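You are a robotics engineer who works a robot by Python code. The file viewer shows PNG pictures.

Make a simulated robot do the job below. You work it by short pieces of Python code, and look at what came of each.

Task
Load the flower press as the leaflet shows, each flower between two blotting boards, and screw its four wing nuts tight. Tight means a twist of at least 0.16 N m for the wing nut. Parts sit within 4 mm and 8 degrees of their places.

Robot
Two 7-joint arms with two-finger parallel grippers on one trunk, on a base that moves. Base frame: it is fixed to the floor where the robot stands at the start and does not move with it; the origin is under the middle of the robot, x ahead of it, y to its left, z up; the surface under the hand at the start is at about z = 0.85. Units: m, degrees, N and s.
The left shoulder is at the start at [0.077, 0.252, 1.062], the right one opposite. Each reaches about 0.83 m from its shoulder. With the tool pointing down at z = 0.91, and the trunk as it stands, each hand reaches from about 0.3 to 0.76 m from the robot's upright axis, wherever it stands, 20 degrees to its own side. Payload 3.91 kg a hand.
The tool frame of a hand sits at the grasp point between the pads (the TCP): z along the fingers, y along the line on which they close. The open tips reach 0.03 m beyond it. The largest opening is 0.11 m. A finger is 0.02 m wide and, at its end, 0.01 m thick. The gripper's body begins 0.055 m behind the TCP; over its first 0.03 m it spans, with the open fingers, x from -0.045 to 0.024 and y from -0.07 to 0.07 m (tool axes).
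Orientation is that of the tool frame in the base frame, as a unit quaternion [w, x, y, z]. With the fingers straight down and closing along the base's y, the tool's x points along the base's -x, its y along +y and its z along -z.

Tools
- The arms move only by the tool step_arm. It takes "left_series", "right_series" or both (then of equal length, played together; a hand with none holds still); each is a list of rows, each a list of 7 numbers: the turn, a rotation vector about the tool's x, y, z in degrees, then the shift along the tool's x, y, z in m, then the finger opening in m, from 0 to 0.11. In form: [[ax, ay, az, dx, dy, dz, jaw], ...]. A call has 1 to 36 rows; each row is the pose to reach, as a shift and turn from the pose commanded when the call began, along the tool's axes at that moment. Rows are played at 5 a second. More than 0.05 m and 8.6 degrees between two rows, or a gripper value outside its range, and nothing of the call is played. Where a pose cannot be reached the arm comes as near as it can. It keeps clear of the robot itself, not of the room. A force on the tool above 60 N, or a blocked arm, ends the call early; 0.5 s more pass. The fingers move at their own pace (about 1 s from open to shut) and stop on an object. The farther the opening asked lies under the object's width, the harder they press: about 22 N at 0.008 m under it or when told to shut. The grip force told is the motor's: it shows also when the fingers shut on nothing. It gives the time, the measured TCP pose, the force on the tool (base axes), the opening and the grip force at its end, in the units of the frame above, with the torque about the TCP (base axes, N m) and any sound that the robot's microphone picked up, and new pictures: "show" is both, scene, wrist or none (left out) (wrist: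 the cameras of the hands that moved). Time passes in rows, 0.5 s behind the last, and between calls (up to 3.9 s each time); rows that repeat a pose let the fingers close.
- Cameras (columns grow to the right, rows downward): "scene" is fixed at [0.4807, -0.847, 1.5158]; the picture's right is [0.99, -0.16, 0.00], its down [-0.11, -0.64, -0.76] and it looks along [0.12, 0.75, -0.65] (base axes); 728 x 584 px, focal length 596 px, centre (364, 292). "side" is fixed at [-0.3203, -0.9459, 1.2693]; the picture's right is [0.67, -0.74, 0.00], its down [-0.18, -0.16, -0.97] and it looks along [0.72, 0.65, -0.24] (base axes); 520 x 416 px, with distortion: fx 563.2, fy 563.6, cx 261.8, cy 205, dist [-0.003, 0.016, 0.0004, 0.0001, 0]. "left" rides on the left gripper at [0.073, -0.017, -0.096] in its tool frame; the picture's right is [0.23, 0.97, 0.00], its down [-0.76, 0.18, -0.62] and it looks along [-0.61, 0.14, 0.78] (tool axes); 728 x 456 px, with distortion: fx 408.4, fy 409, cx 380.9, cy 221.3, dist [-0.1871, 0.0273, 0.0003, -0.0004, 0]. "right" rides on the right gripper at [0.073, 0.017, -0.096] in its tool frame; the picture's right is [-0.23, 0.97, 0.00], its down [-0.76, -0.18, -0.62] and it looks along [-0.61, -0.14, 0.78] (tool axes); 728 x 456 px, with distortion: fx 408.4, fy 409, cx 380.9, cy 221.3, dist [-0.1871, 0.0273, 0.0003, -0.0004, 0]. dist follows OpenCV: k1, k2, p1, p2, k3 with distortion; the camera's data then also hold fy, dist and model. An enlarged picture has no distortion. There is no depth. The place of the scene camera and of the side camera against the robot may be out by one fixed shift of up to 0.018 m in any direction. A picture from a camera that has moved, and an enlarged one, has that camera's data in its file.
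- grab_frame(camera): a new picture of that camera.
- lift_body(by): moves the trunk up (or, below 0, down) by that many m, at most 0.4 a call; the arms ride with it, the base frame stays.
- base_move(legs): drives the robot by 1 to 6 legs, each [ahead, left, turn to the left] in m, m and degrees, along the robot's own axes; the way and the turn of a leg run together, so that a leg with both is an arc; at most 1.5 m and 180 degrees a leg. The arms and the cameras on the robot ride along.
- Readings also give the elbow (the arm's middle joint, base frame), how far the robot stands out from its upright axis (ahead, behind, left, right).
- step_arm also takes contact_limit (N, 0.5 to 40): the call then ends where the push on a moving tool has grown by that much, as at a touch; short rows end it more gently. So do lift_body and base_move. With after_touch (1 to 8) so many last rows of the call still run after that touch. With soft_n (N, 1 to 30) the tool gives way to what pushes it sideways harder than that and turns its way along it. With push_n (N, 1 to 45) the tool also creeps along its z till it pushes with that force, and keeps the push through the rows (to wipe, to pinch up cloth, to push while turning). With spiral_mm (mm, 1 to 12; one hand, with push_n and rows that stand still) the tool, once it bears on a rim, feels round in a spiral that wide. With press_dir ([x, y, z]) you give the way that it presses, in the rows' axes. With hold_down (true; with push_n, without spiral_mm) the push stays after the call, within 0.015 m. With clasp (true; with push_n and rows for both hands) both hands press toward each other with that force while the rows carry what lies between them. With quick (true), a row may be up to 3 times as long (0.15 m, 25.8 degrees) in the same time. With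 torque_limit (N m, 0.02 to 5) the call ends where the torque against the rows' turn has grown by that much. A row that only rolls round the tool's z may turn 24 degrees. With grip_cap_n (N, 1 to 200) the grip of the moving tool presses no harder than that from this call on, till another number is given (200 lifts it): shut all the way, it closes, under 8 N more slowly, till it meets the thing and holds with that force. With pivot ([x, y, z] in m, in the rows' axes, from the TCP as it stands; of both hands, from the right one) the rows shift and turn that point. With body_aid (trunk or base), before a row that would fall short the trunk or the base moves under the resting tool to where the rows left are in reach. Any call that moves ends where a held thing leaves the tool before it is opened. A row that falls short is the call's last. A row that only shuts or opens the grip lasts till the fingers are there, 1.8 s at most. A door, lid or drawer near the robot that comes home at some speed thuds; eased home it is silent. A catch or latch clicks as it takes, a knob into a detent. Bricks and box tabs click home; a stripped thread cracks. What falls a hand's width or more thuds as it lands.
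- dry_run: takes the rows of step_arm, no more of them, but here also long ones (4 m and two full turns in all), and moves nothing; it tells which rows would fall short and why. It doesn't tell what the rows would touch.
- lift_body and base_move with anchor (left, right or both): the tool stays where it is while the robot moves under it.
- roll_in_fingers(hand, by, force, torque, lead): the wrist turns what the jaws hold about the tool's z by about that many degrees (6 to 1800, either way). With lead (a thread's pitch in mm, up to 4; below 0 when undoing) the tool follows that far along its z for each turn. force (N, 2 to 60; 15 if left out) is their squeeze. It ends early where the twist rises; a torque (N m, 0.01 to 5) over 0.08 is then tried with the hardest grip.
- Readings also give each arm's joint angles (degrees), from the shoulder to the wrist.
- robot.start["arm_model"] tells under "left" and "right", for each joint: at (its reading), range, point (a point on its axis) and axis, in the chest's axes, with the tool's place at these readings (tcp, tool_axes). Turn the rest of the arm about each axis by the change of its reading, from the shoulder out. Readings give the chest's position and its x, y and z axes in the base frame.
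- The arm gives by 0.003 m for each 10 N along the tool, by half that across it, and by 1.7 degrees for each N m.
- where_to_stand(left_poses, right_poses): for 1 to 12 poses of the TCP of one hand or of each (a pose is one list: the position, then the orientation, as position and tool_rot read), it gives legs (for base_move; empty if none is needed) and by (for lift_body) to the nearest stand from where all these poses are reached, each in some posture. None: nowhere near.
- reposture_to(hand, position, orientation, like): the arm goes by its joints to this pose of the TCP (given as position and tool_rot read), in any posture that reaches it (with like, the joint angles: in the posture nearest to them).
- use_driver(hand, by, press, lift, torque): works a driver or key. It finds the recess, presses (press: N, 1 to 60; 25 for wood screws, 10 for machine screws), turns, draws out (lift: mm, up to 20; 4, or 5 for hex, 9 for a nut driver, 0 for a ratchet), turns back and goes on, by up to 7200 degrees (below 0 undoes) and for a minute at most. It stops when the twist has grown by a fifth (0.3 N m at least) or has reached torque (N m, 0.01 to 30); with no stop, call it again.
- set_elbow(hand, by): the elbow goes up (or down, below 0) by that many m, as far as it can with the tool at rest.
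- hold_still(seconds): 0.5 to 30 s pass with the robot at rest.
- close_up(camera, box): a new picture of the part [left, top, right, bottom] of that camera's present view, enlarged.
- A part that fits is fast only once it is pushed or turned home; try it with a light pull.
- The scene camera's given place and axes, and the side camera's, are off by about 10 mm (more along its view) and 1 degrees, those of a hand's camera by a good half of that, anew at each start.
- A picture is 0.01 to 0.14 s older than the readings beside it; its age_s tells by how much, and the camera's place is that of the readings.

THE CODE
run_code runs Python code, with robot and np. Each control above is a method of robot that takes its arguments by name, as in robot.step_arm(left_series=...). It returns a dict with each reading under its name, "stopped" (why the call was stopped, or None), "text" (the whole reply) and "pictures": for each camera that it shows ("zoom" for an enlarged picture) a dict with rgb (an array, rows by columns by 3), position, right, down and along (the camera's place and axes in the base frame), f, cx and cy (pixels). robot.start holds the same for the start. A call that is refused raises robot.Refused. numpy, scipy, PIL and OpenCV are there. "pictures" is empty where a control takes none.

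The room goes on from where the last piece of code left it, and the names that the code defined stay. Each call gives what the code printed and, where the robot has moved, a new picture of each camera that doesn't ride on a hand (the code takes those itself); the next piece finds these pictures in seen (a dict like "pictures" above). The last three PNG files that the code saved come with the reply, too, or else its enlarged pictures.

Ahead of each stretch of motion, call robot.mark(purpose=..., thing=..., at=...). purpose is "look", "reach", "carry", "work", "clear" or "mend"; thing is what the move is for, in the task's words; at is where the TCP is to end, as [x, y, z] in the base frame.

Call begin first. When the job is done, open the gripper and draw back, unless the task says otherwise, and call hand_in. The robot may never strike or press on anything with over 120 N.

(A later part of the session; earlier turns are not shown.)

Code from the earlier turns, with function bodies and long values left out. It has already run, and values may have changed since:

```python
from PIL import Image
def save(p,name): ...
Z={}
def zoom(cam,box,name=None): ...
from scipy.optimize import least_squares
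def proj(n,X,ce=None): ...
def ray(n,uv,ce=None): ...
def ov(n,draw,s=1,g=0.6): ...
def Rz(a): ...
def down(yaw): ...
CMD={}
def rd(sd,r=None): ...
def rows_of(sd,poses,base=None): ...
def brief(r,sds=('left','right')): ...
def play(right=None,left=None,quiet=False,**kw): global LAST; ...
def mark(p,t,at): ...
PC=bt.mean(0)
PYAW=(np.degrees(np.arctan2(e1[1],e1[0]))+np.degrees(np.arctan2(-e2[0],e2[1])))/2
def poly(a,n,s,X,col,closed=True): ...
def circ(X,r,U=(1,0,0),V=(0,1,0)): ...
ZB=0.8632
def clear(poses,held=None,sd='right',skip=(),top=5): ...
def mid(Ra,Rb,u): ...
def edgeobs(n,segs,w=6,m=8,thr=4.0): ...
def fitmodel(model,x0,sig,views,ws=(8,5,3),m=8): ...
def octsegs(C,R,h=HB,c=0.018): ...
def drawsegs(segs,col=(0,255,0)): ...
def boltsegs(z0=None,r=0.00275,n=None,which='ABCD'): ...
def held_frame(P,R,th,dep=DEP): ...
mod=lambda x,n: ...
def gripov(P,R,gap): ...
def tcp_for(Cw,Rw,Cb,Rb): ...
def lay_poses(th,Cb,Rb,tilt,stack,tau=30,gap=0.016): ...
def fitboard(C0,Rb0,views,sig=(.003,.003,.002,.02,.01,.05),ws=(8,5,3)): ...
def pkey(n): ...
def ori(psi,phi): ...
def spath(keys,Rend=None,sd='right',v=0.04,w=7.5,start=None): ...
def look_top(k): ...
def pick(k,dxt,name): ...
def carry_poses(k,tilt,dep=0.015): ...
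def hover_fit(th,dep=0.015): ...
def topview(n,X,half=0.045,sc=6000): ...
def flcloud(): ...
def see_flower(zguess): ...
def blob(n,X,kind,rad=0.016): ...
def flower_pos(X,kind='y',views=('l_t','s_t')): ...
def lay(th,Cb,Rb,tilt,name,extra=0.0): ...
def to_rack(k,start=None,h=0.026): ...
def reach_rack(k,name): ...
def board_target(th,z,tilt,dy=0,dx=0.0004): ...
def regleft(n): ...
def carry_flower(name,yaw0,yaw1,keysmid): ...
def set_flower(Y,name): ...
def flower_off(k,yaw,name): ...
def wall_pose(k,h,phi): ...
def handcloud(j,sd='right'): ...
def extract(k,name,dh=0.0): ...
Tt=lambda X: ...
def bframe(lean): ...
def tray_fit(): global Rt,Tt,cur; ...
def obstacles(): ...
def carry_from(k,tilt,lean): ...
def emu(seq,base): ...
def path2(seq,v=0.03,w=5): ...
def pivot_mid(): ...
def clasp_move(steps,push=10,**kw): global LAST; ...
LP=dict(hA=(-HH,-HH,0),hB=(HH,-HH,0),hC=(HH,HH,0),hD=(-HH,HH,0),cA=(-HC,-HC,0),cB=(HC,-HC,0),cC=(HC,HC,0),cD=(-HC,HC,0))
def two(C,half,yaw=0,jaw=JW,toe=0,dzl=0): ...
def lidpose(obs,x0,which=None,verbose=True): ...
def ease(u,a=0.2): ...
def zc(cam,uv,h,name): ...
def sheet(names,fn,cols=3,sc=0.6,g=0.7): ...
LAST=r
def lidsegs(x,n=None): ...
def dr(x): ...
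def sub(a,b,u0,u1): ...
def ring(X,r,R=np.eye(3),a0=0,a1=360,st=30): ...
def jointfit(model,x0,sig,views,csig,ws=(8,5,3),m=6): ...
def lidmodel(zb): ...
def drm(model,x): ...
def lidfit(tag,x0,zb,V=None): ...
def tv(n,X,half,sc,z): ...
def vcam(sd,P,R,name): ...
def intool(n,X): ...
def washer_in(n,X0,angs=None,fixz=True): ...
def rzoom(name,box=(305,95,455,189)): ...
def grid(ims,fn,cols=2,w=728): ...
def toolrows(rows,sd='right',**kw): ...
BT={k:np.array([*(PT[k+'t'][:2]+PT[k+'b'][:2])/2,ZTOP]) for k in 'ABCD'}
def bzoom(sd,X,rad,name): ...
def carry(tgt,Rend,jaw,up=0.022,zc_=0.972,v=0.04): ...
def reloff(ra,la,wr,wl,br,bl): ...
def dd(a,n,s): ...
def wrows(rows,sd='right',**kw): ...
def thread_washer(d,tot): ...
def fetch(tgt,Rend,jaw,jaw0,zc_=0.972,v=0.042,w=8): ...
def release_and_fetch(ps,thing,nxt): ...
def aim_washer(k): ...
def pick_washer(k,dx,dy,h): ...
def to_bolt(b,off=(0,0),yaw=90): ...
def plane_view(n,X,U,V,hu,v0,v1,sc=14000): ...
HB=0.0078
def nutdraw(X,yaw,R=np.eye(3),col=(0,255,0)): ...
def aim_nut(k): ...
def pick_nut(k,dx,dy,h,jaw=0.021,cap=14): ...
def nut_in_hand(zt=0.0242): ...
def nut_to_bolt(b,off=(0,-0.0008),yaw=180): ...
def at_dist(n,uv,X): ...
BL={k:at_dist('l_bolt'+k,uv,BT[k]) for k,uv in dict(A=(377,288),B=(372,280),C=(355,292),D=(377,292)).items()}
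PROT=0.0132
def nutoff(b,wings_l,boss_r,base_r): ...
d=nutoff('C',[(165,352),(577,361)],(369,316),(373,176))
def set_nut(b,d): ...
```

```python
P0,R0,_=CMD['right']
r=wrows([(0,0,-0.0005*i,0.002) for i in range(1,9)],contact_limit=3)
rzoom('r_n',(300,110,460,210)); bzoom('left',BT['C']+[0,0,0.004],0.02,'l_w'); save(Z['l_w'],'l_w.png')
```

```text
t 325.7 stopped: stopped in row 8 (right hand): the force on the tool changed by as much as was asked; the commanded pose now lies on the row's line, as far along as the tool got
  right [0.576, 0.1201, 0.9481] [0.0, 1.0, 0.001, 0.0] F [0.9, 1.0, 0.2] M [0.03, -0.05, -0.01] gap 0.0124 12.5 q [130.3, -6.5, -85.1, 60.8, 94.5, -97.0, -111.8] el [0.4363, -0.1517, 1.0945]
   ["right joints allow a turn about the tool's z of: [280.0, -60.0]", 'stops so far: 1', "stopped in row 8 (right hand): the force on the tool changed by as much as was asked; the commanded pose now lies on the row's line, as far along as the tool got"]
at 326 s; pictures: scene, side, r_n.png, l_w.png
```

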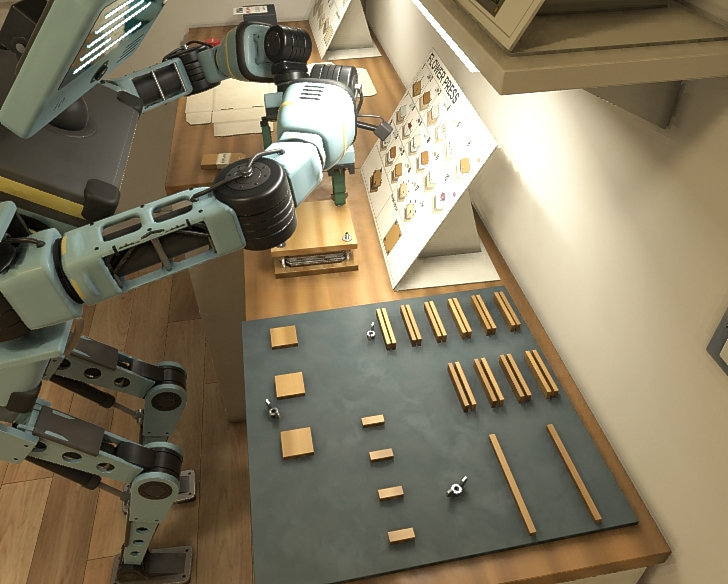

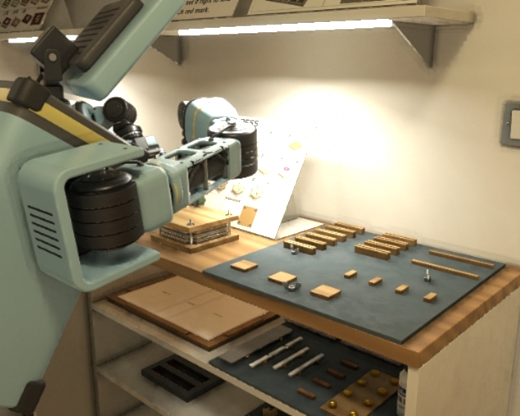

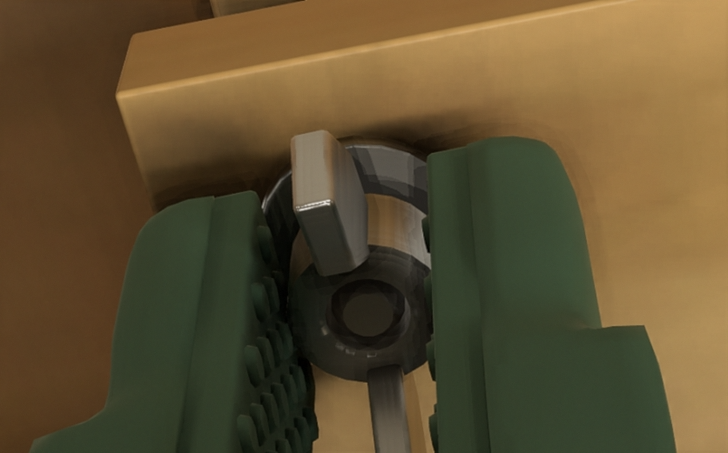

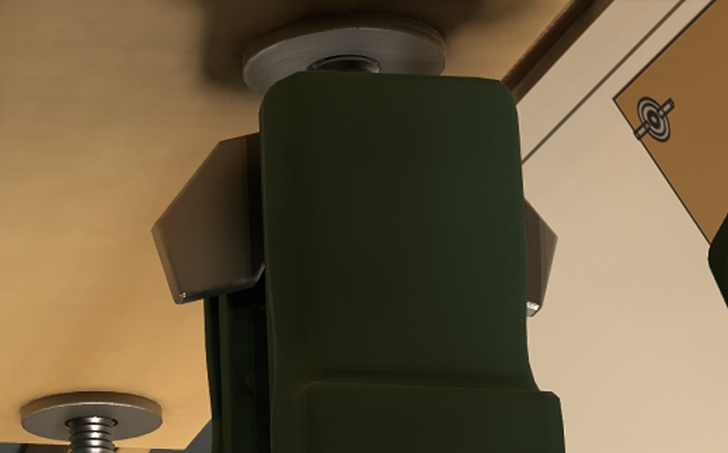

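```python
CMD['right']=[P0+[0,0,-0.0034],R0,0.002]
def nut_z(b,name='l_w'):
    bzoom('left',BT[b]+[0,0,0.000],0.02,name); save(Z[name],name+'.png')
def roll(rows,**kw):
    """rows: (clockwise degrees, advance m, jaw), from the present pose"""
    global LAST
    r=robot.step_arm(right_series=[[0,0,float(a),0,0,float(z),float(j)] for a,z,j in rows],**kw); LAST=r
    P,R,_=CMD['right']
    if not r['stopped']: a,z,j=rows[-1]; CMD['right']=[P+R[:,2]*z,R@Rz(a),j]
    brief(r,('right',)); return r
mark('work','wing nut',CMD['right'][0])
A=[6,18,33,48,63,78,93,108,123,138,153,166,176,180]
r=roll([(a,0,0.002) for a in A],push_n=4,torque_limit=0.12)
rzoom('r_n',(300,110,460,210)); bzoom('left',BT['C']+[0,0,0.004],0.02,'l_w'); save(Z['l_w'],'l_w.png')
```

```text
t 328.9 stopped: None
  right [0.5756, 0.1202, 0.9466] [0.002, -0.003, 1.0, 0.0] F [1.1, 1.3, 5.1] M [0.02, 0.0, 0.02] gap 0.0117 12.9 q [126.6, -6.9, -79.3, 61.1, 88.1, -100.6, 68.3] el [0.4386, -0.1513, 1.0788]
   ["right joints allow a turn about the tool's z of: [100.0, -240.0]", 'stops so far: 1']
at 329 s; pictures: scene, side, r_n.png, l_w.png
```

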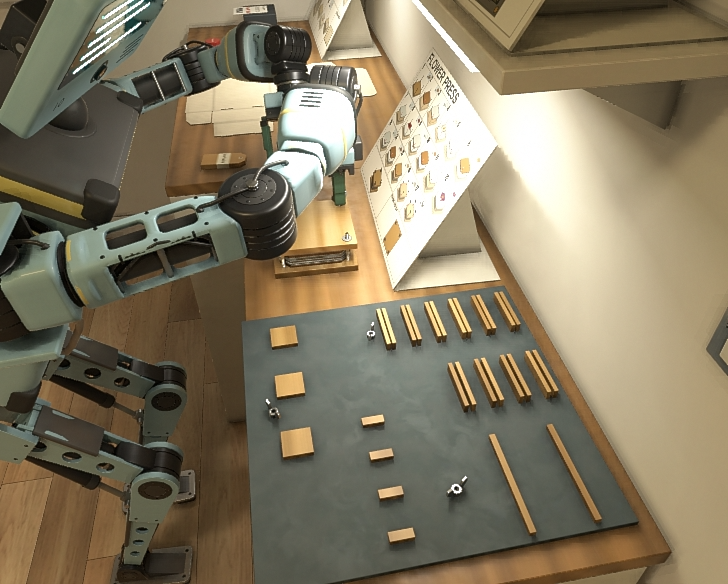

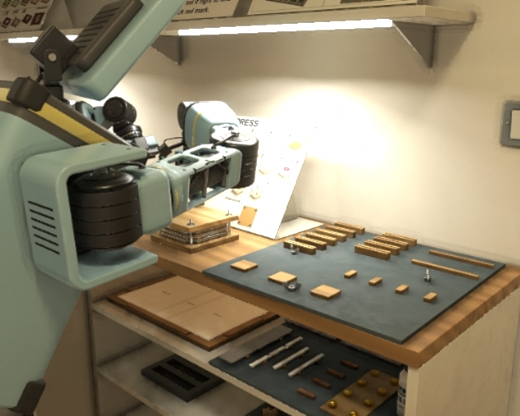

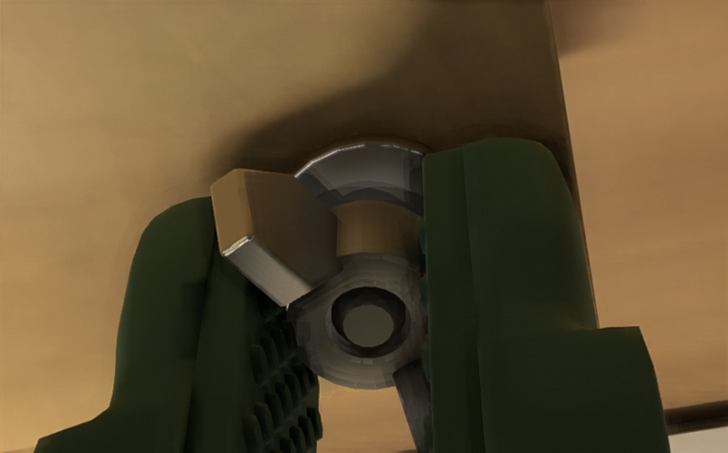

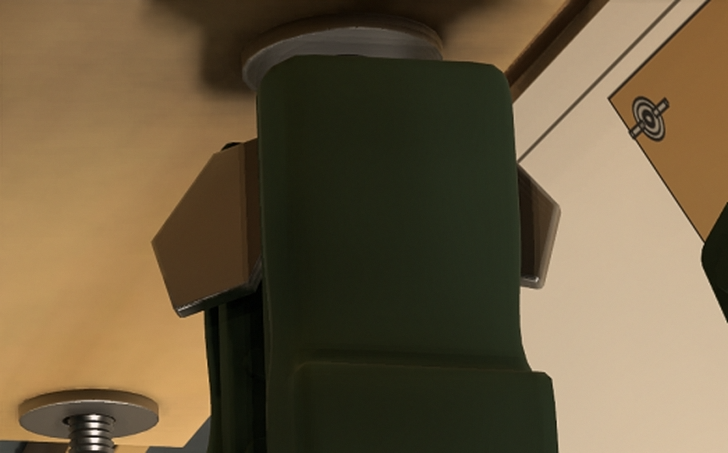

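```python
BK=[20,44,68,92,116,140,164,180]
CMD['right'][0]=CMD['right'][0]+[0,0,-0.0029]
r=roll([(0,0,0.044)]+[(-a,-0.0022*min(1,a/90),0.044 if a<180 else 0.032) for a in BK])
rzoom('r_n',(300,110,460,210)); bzoom('left',BT['C']+[0,0,0.004],0.02,'l_w'); save(Z['l_w'],'l_w.png'); bzoom('side',BT['C'],0.03,'d_w'); save(Z['d_w'],'d_w.png')
```

```text
t 332.0 stopped: None
  right [0.5752, 0.1199, 0.947] [0.001, 1.0, 0.002, -0.001] F [-0.2, 0.4, 0.0] M [0.01, 0.0, 0.01] gap 0.0322 0.2 q [127.4, -7.0, -80.2, 60.7, 89.4, -100.4, -111.8] el [0.4384, -0.1476, 1.081]
   ["right joints allow a turn about the tool's z of: [280.0, -60.0]", 'stops so far: 1']
at 332 s; pictures: scene, side, r_n.png, l_w.png, d_w.png
```

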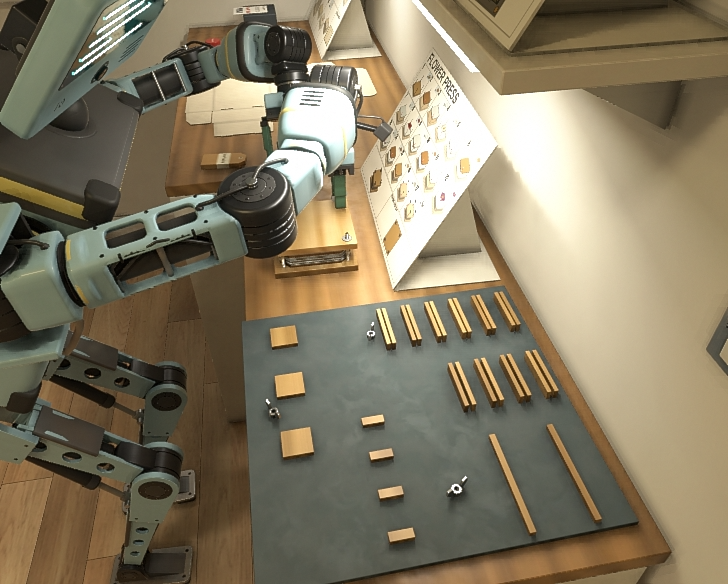

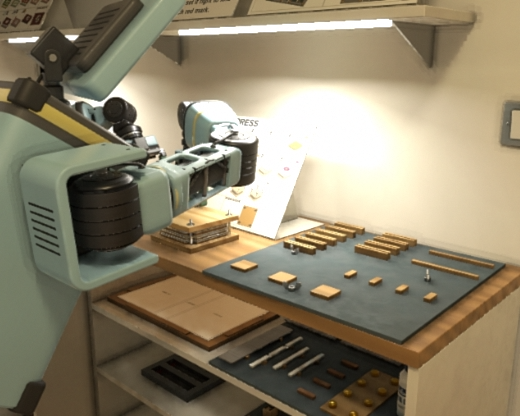

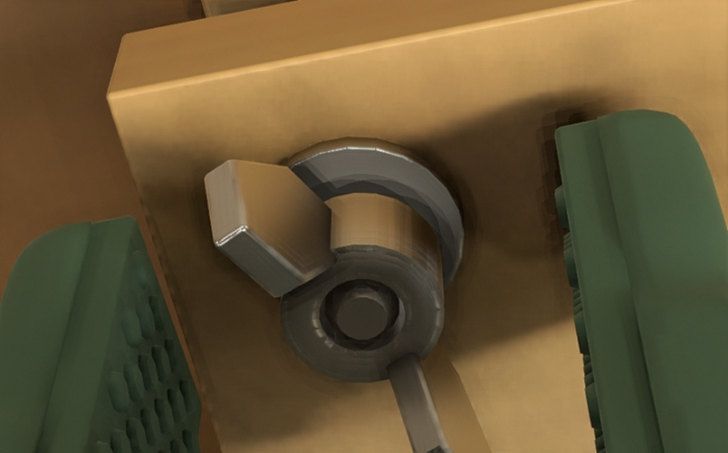

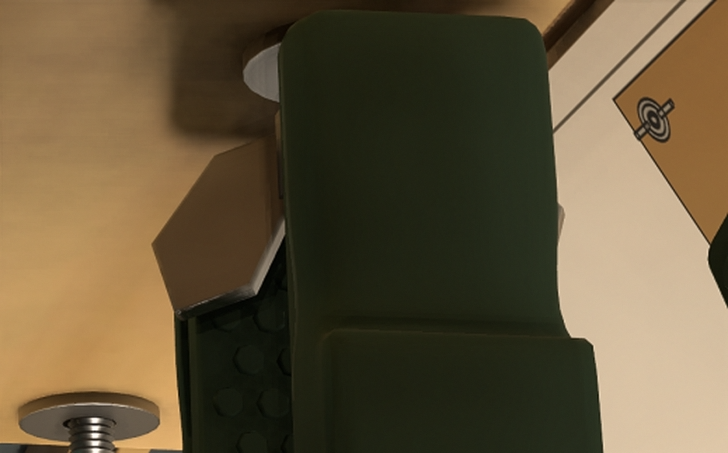

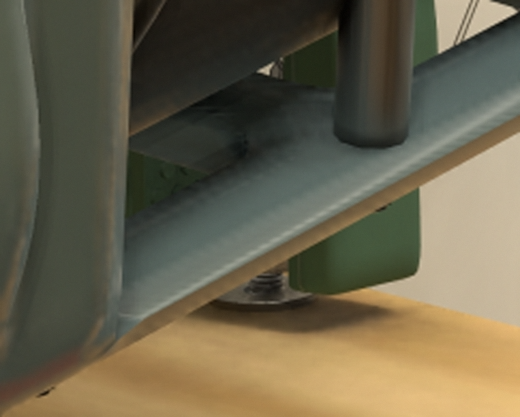

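```python
def yaw_of(R): return (np.degrees(np.arctan2(R[1,0],R[0,0]))-180+90)%360-90
def roll(rows,shift=(0,0),quiet=False,**kw):
    """rows: (clockwise degrees, advance m, jaw), from the present pose"""
    global LAST
    r=robot.step_arm(right_series=[[0,0,float(a),float(shift[0]),float(shift[1]),float(z),float(j)] for a,z,j in rows],**kw); LAST=r
    P,R,_=CMD['right']; P=P+R@[shift[0],shift[1],0]
    if not r['stopped']: a,z,j=rows[-1]; CMD['right']=[P+R[:,2]*z,R@Rz(a),j]
    else:
        i=min(int(r['stopped'].split('row ')[1].split(' ')[0]),len(rows))-1 if 'row ' in r['stopped'] else len(rows)-1
        CMD['right']=[P+R[:,2]*rows[i][1],down(yaw_of(rd('right',r)[1])),rows[i][2]]
    if quiet and not r['stopped']: print('t',r['time'],'yaw',round(yaw_of(rd('right',r)[1]),1),r['right_position'],'F',r['right_contact_force'],'M',r['right_moment'],'gap',r['right_finger_gap'],r['right_finger_force'])
    else: brief(r,('right',))
    return r
FW=[16,40,64,88,112,136,160,180]
def cycle(lead=0.001,shift=(0,0),tl=0.12):
    r=roll([(0,0,0.002)]+[(a,lead*a/360,0.002) for a in FW],shift=shift,quiet=True,torque_limit=tl)
    if r['stopped']: return r
    return roll([(0,0,0.044)]+[(-a,0,0.044 if a<180 else 0.032) for a in BK],quiet=True)
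ims=[]
for i in range(3):
    r=cycle(shift=(0,-0.0004) if i==0 else (0,0))
    rzoom('r_n',(300,110,460,210)); bzoom('left',BT['C']+[0,0,0.004],0.02,'l_w'); ims+=[ov('r_n',lambda a,n,s:None),ov('l_w',lambda a,n,s:None)]
    if r['stopped']: break
grid(ims,'sh.png')
```

```text
t 335.0 yaw 0.1 [0.5761, 0.1202, 0.9468] F [2.4, -0.1, -0.1] M [0.02, -0.02, 0.03] gap 0.0114 13.1
t 337.8 yaw 180.5 [0.5751, 0.1205, 0.9468] F [0.6, -0.3, -0.2] M [0.0, -0.01, 0.01] gap 0.0318 0.0
t 341.0 yaw -0.1 [0.5774, 0.1197, 0.9454] F [2.4, 0.5, 0.2] M [0.03, -0.12, 0.05] gap 0.0118 13.6
t 343.9 yaw 180.3 [0.5755, 0.121, 0.9458] F [0.0, 0.6, -0.2] M [0.02, 0.0, -0.02] gap 0.0326 0.0
t 347.2 yaw 0.1 [0.5763, 0.1214, 0.9448] F [2.3, -0.3, 1.3] M [0.0, -0.04, 0.08] gap 0.0118 13.1
t 349.8 yaw 180.2 [0.5749, 0.1201, 0.9445] F [0.3, 0.4, -0.3] M [0.01, 0.02, -0.03] gap 0.0324 0.0
at 350 s; pictures: scene, side, r_n.png, sh.png
```

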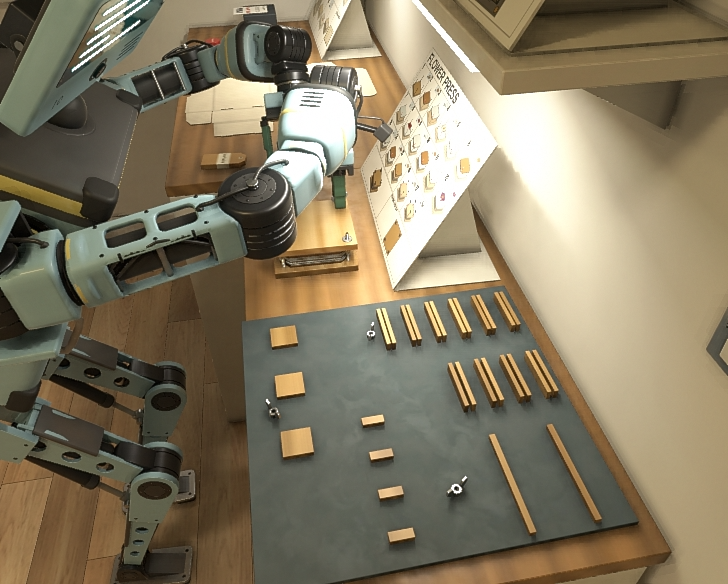

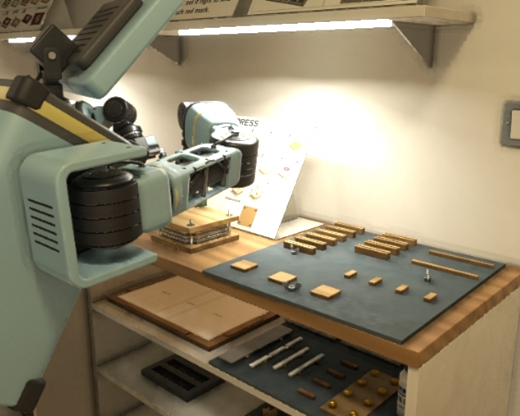

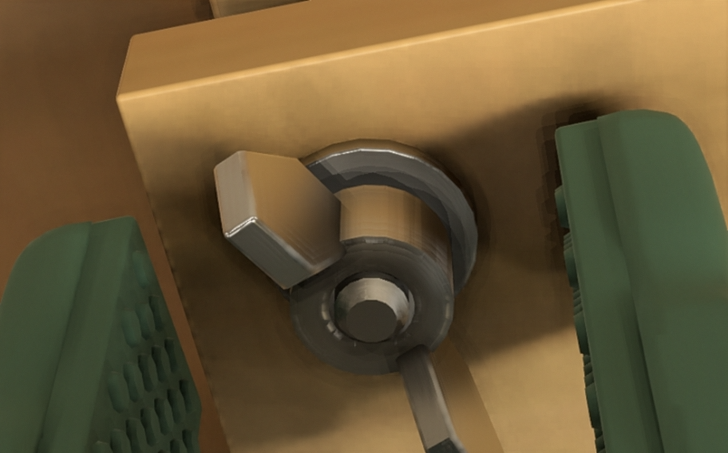

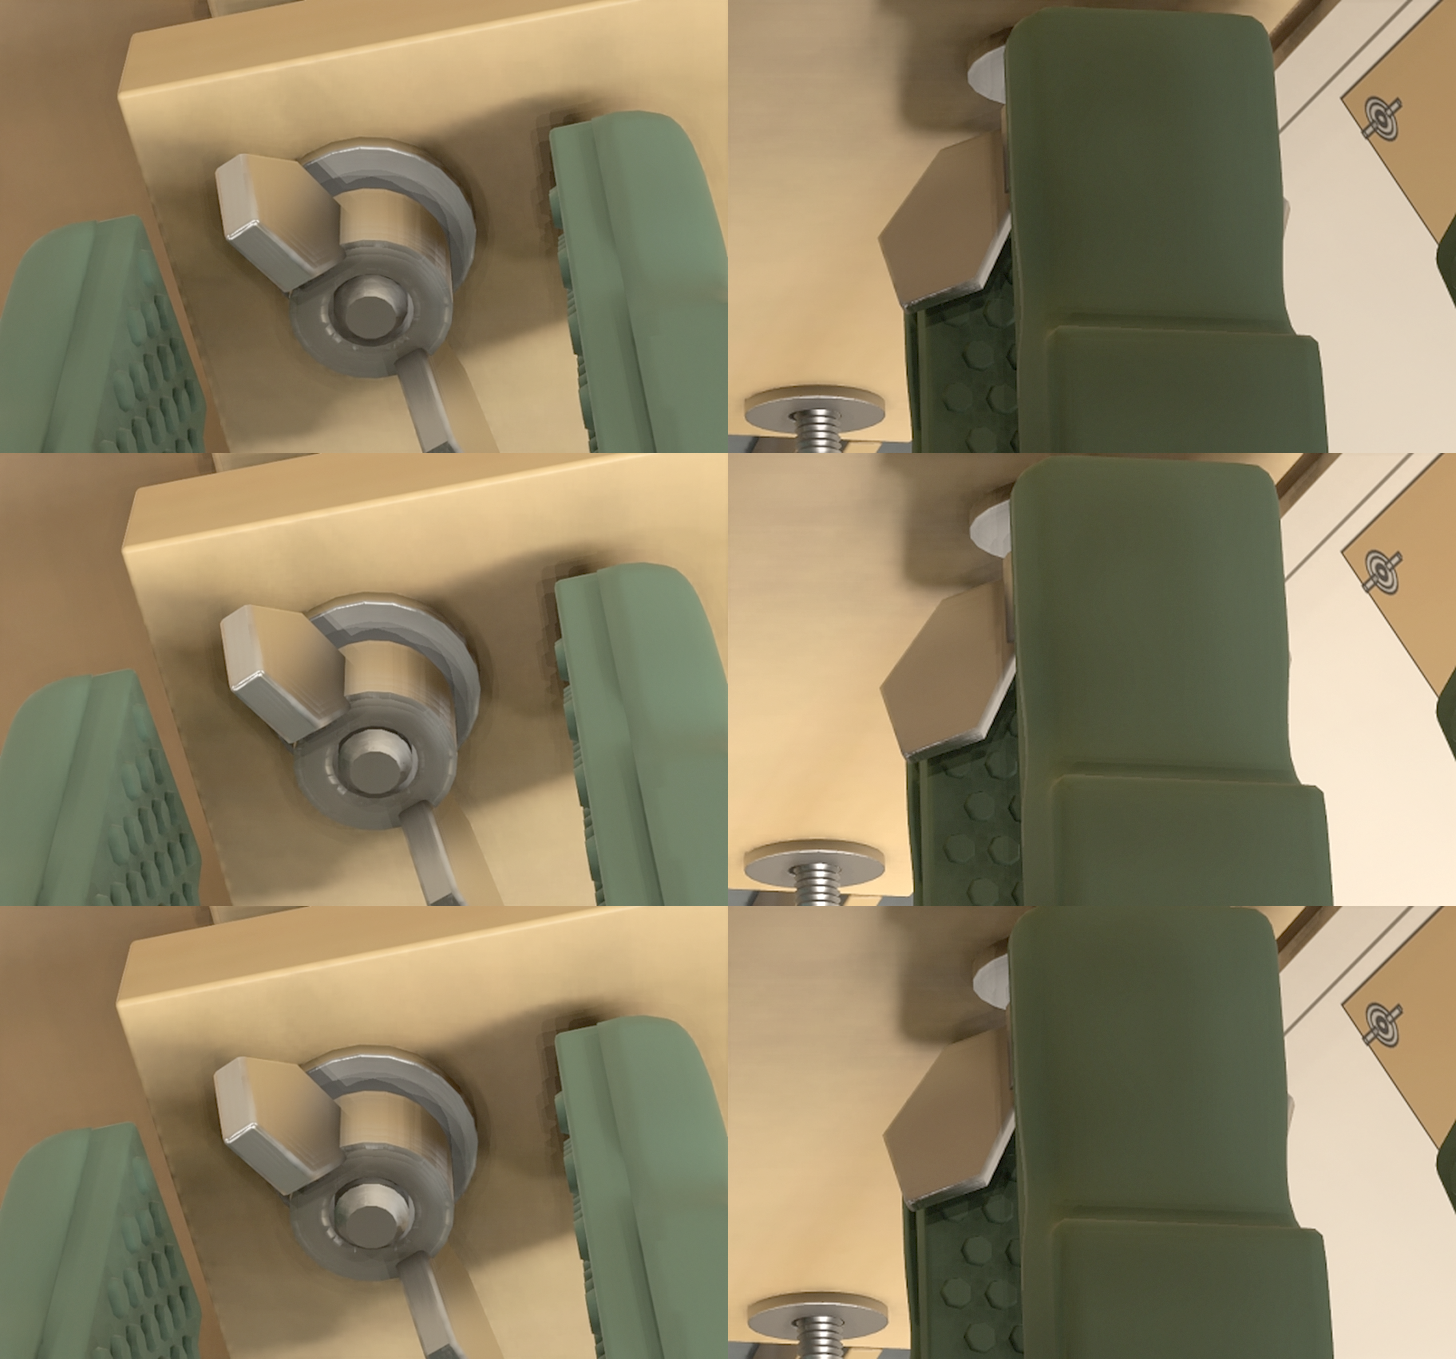

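```python
def presspose(name='s_p',show=False):
    zoom('scene',[262,192,372,280],name)
    def model(x,n):
        C={k:np.array([x[0],x[1],ZB])+Rz(x[2])@np.array(LP['c'+k])*0.0745/0.0742 for k in 'ABCD'}; Bb={k:C[k]-[0,0,0.012] for k in C}
        return [sub(C['A'],C['B'],0,0.5),sub(C['A'],C['B'],0.5,1),sub(Bb['A'],Bb['B'],0,0.5),sub(Bb['A'],Bb['B'],0.5,1),sub(C['B'],C['C'],0,0.25),(C['B'],Bb['B']),sub(C['A'],C['D'],0,0.25),(C['A'],Bb['A'])]
    x,q=fitmodel(model,PP,[0.003,0.003,2],[name],ws=(10,6,3)); print('press mm',np.round((x[:2]-np.array(PC[:2]))*1e3,1),'deg',round(x[2]-PYAW,2),q)
    if show: Image.fromarray(ov(name,drm(model,x),1.5)).save('o1.png')
    return x
PP=np.array([PC[0],PC[1],PYAW]); PP=presspose(show=True)
```

```text
press mm [-0.4 -1.5] deg 0.07 (63, 0.67, 0.84)
at 350 s; pictures: s_p.png, o1.png
```

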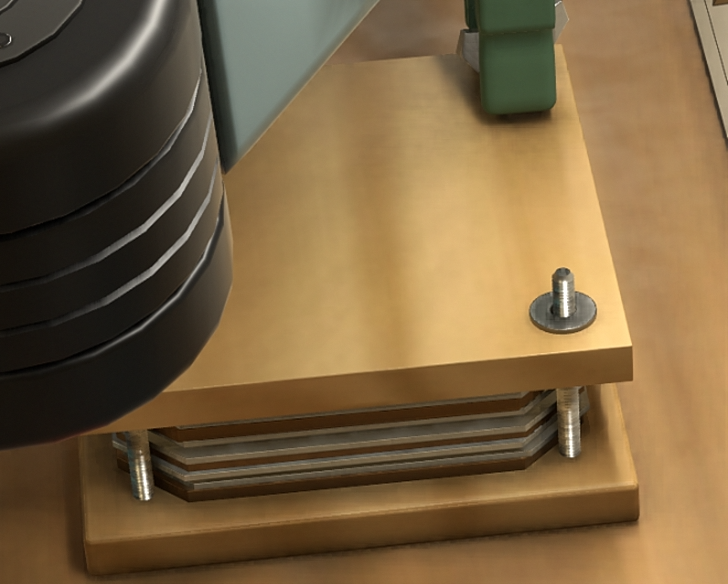

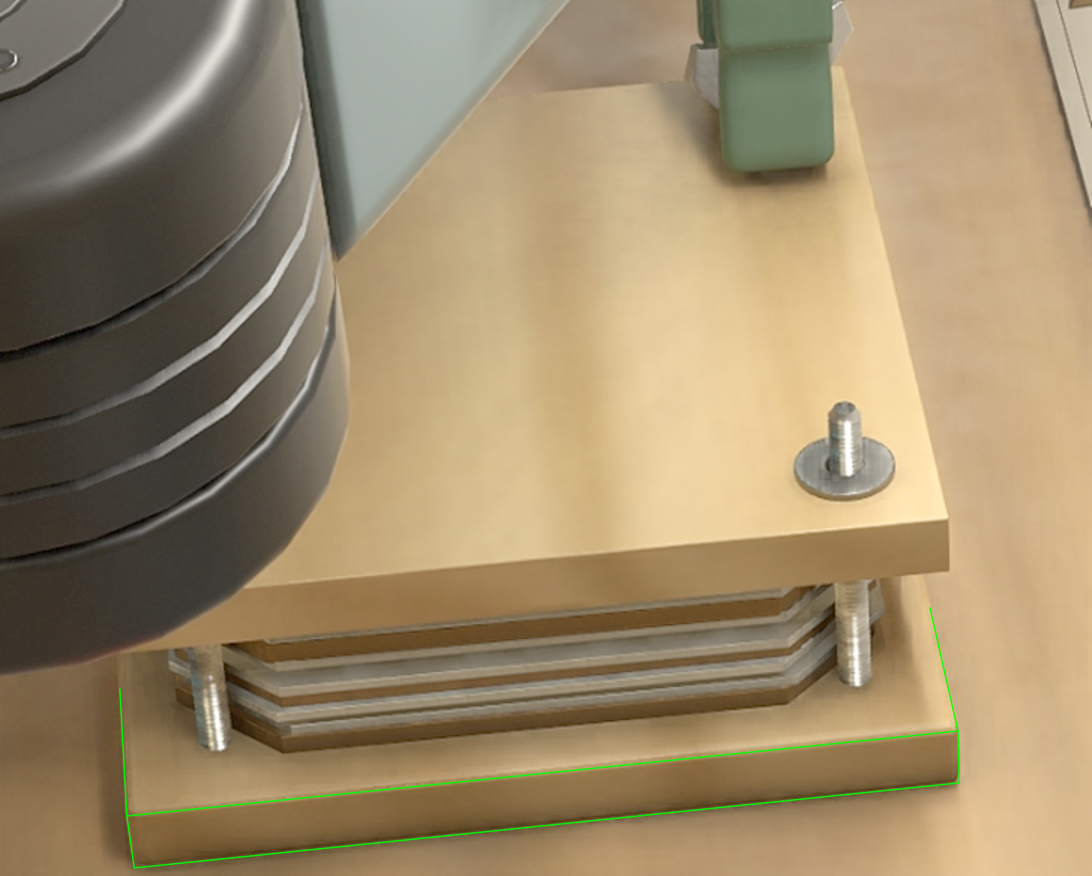

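```python
ims=[]
for i in range(3):
    r=cycle(shift=(0.0005,0.0002) if i==0 else (0,0))
    rzoom('r_n',(300,110,460,210)); bzoom('left',BT['C']+[0,0,0.004],0.02,'l_w'); ims+=[ov('r_n',lambda a,n,s:None),ov('l_w',lambda a,n,s:None)]
    if r['stopped']: break
PP=presspose(); bzoom('side',BT['C'],0.03,'d_w'); save(Z['d_w'],'d_w.png'); grid(ims,'sh.png')
```

```text
t 353.0 yaw -0.2 [0.5766, 0.1198, 0.9442] F [3.2, 0.2, 0.5] M [-0.03, -0.14, 0.05] gap 0.0115 13.6
t 355.7 yaw 180.1 [0.5757, 0.1202, 0.9446] F [-0.7, -0.2, 0.6] M [-0.01, 0.01, -0.04] gap 0.0316 0.0
t 358.8 yaw -0.1 [0.5764, 0.121, 0.9441] F [2.9, 0.6, 1.3] M [-0.03, -0.13, 0.01] gap 0.0115 13.7
t 361.4 yaw 180.2 [0.5766, 0.1211, 0.9446] F [-0.7, 0.3, 0.6] M [0.01, -0.01, 0.0] gap 0.0318 0.1
t 364.5 yaw 0.1 [0.5755, 0.1203, 0.9443] F [0.0, -0.7, 1.6] M [0.05, 0.01, 0.03] gap 0.0117 13.6
t 367.1 yaw 180.3 [0.5754, 0.1198, 0.9439] F [0.7, 0.2, 0.3] M [0.02, 0.02, -0.01] gap 0.0316 0.1
press mm [-0.2 -1.5] deg 0.03 (64, 0.62, 0.83)
at 367 s; pictures: scene, side, s_p.png, d_w.png, sh.png
```

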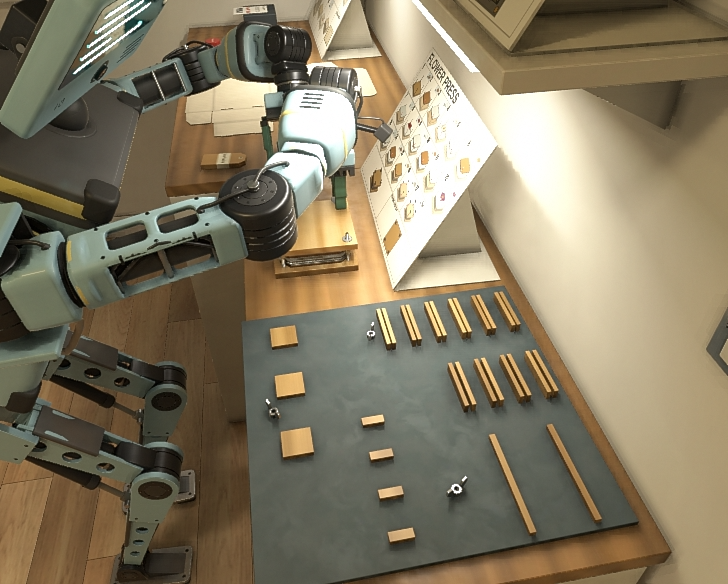

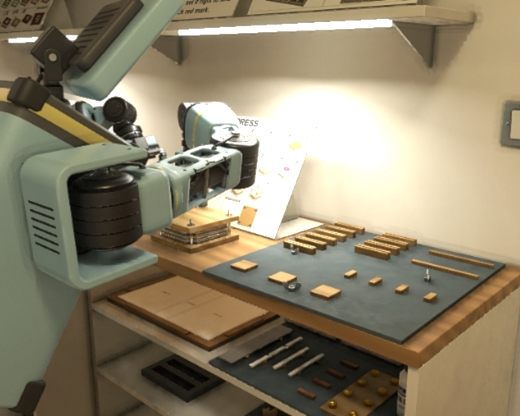

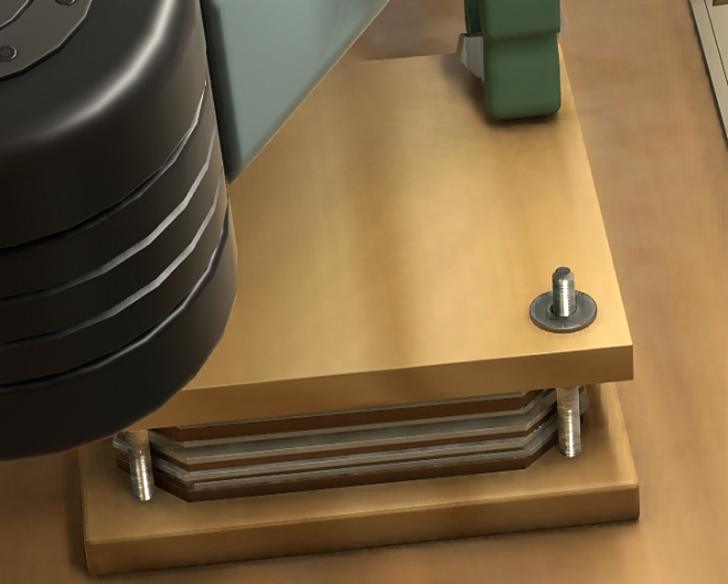

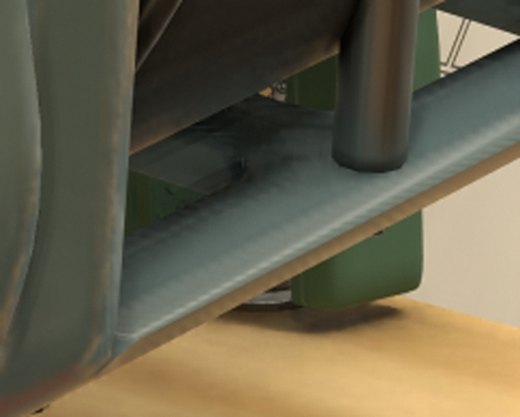

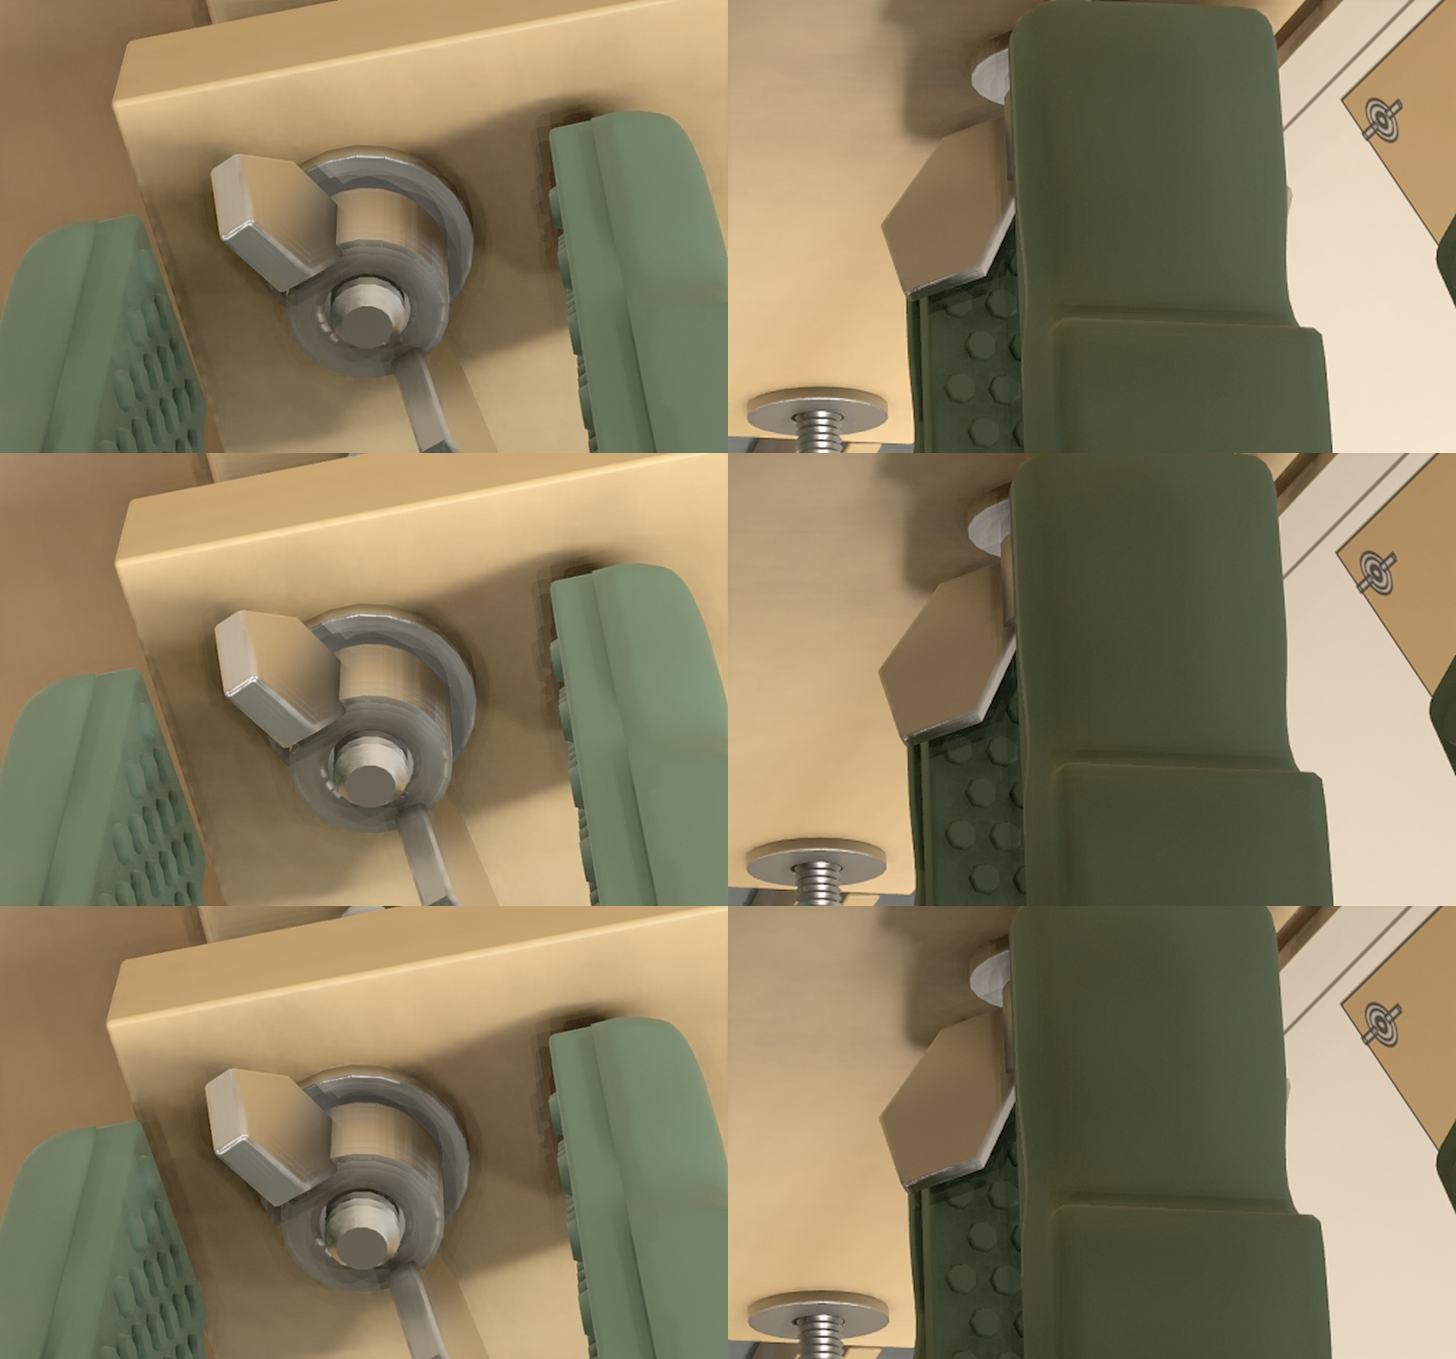

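```python
SL=[6]+list(range(18,175,12))+[180]
def cycle(lead=0.001,shift=(0,0),tl=0.12,A=FW):
    r=roll([(0,0,0.002)]+[(a,lead*a/360,0.002) for a in A],shift=shift,quiet=True,torque_limit=tl)
    if r['stopped']: return r
    return roll([(0,0,0.044)]+[(-a,0,0.044 if a<180 else 0.032) for a in BK],quiet=True)
def lview(name): return zoom('left',[270,140,500,284],name)
lview('l_v0'); ims=[]
for i in range(3):
    r=cycle(A=FW if i==0 else SL,tl=0.10)
    rzoom('r_n',(300,110,460,210)); bzoom('left',BT['C']+[0,0,0.004],0.02,'l_w'); ims+=[ov('r_n',lambda a,n,s:None),ov('l_w',lambda a,n,s:None)]
    if r['stopped']: break
PP=presspose(); lview('l_v1'); grid([ov(n,lambda a,n,s:None) for n in('l_v0','l_v1')],'o2.png'); grid(ims,'sh.png')
```

```text
t 370.7 stopped: stopped in row 9 (right hand): the torque grew by the amount asked; the commanded pose is now the measured one
  right [0.575, 0.1206, 0.942] [0.0, -0.002, 1.0, -0.001] F [0.9, 0.0, -0.3] M [-0.02, 0.02, 0.07] gap 0.0116 13.6 q [126.6, -7.1, -79.4, 60.7, 88.1, -100.7, 68.2] el [0.4403, -0.1489, 1.0761]
   ["right joints allow a turn about the tool's z of: [100.0, -240.0]", 'stops so far: 1', 'stopped in row 9 (right hand): the torque grew by the amount asked; the commanded pose is now the measured one']
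press mm [ 0.1 -1.3] deg -0.19 (63, 0.45, 0.76)
at 371 s; pictures: scene, side, l_v1.png, o2.png, sh.png
```

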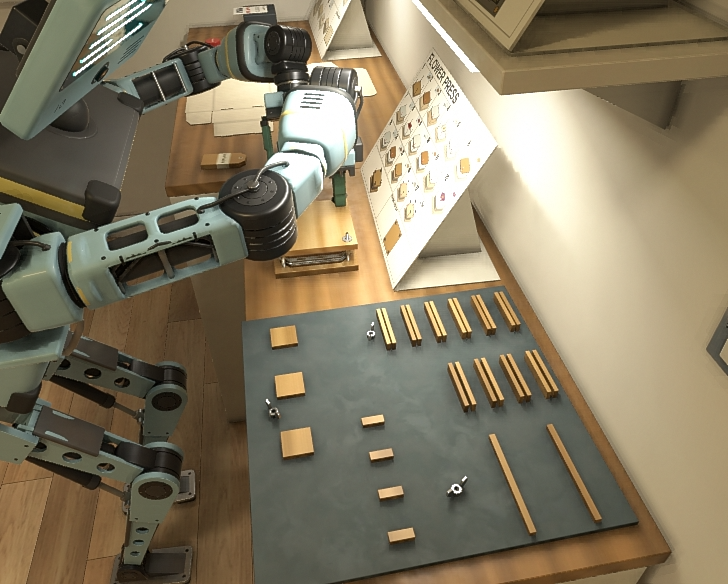

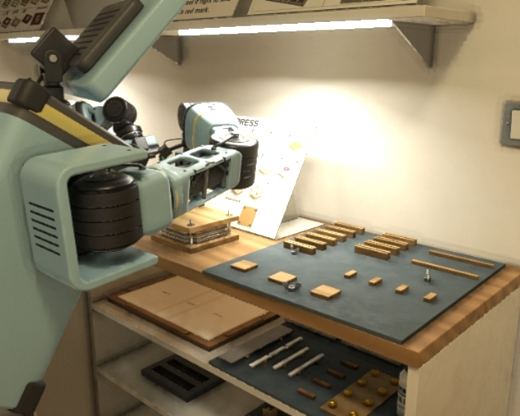

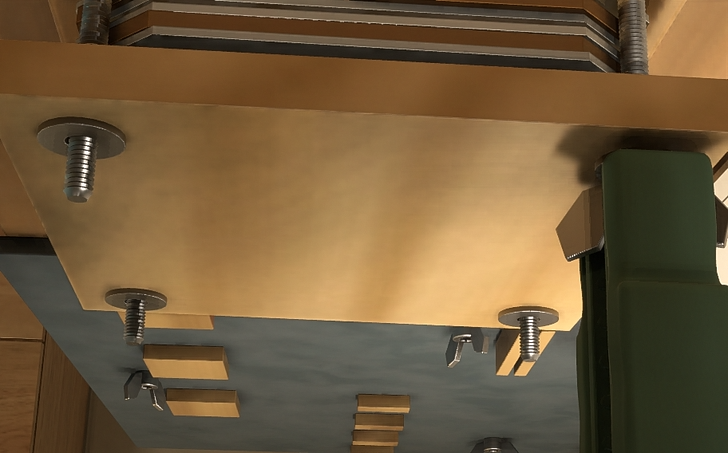

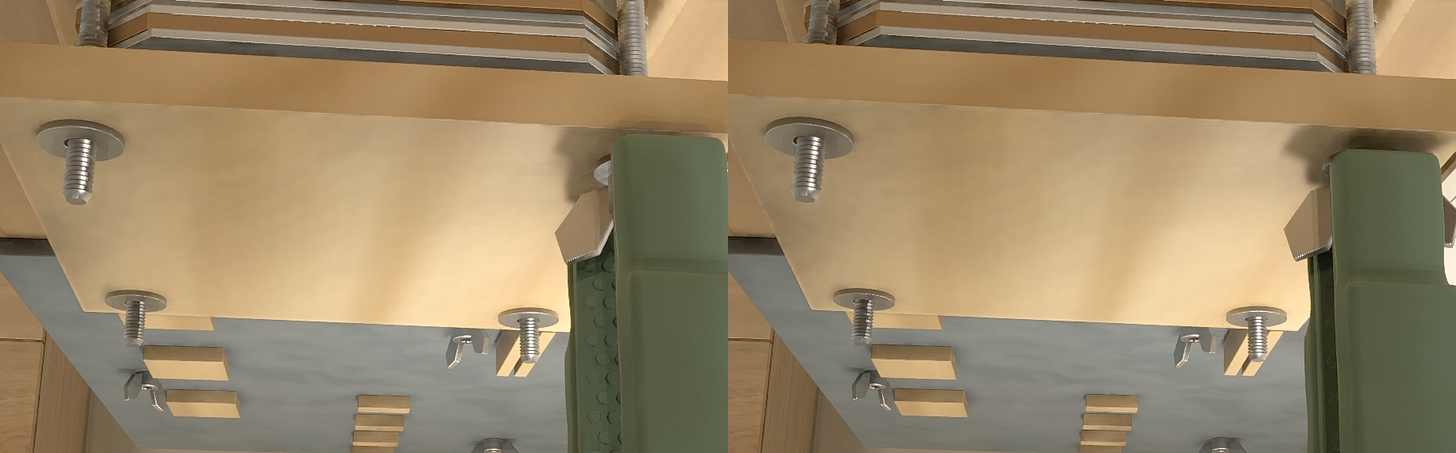

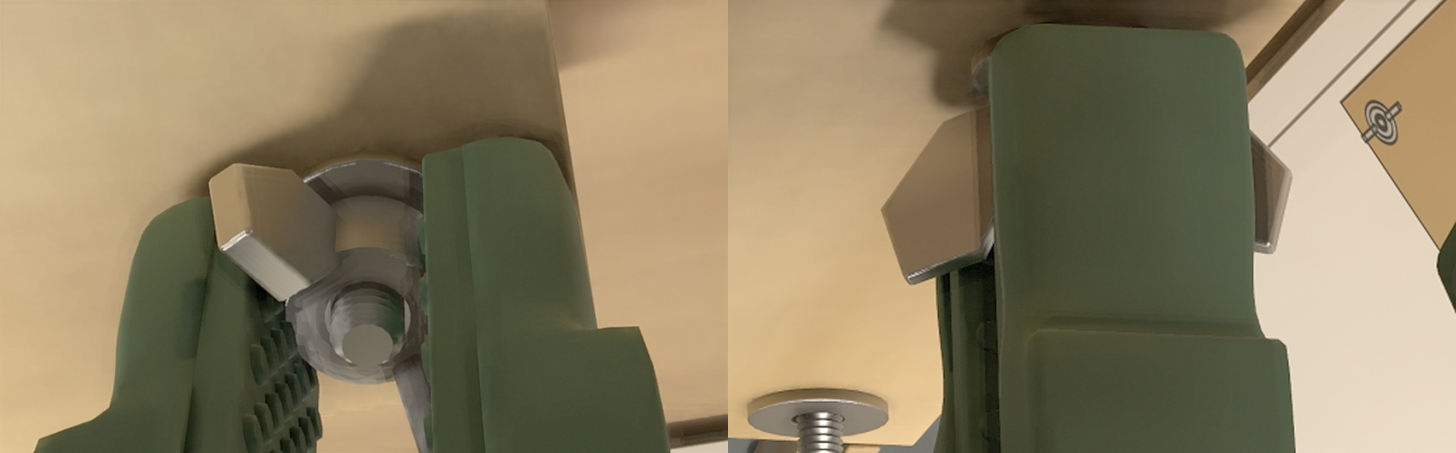

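```python
def back(to=180,dz=0,shift=(0,0)):
    y=yaw_of(CMD['right'][1]); tot=to-y; n=int(np.ceil((tot+12)/24)); A=np.cumsum([20]+[24]*(n-2)+[16]) if n>2 else np.arange(1,n+1); A=A/A[-1]*tot
    return roll([(0,0,0.044)]+[(-a,dz*a/tot,0.044 if i<n-1 else 0.032) for i,a in enumerate(A)],shift=shift,quiet=True)
def stroke(A,tl,lead=0.001,shift=(0,0),close=True,**kw):
    return roll(([(0,0,0.002)] if close else [])+[(a,lead*a/360,0.002) for a in A],shift=shift,quiet=True,torque_limit=tl,**kw)
def look(b):
    rzoom('r_n',(300,110,460,210)); bzoom('left',BT[b]+[0,0,0.000],0.02,'l_w'); return [ov('r_n',lambda a,n,s:None),ov('l_w',lambda a,n,s:None)]
r=back(); ims=look('C'); r=stroke(SL,0.12); ims+=look('C')
PP=presspose(); lview('l_v1'); grid(ims,'sh.png')
```

```text
t 373.1 yaw 180.3 [0.5778, 0.1207, 0.9436] F [0.6, 0.6, 0.4] M [0.0, -0.01, -0.06] gap 0.0313 0.1
t 375.1 stopped: stopped in row 4 (right hand): the torque grew by the amount asked; the commanded pose is now the measured one
  right [0.5779, 0.1206, 0.9436] [0.001, 0.999, -0.035, -0.002] F [1.5, 0.7, 0.0] M [-0.01, -0.01, -0.09] gap 0.0117 13.3 q [126.0, -7.3, -78.7, 60.3, 87.4, -101.2, -108.0] el [0.4368, -0.1444, 1.0777]
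   ["right joints allow a turn about the tool's z of: [280.0, -60.0]", 'stops so far: 1', 'stopped in row 4 (right hand): the torque grew by the amount asked; the commanded pose is now the measured one']
press mm [-0.1 -1.2] deg 0.05 (64, 0.48, 0.73)
at 375 s; pictures: scene, side, s_p.png, l_v1.png, sh.png
```

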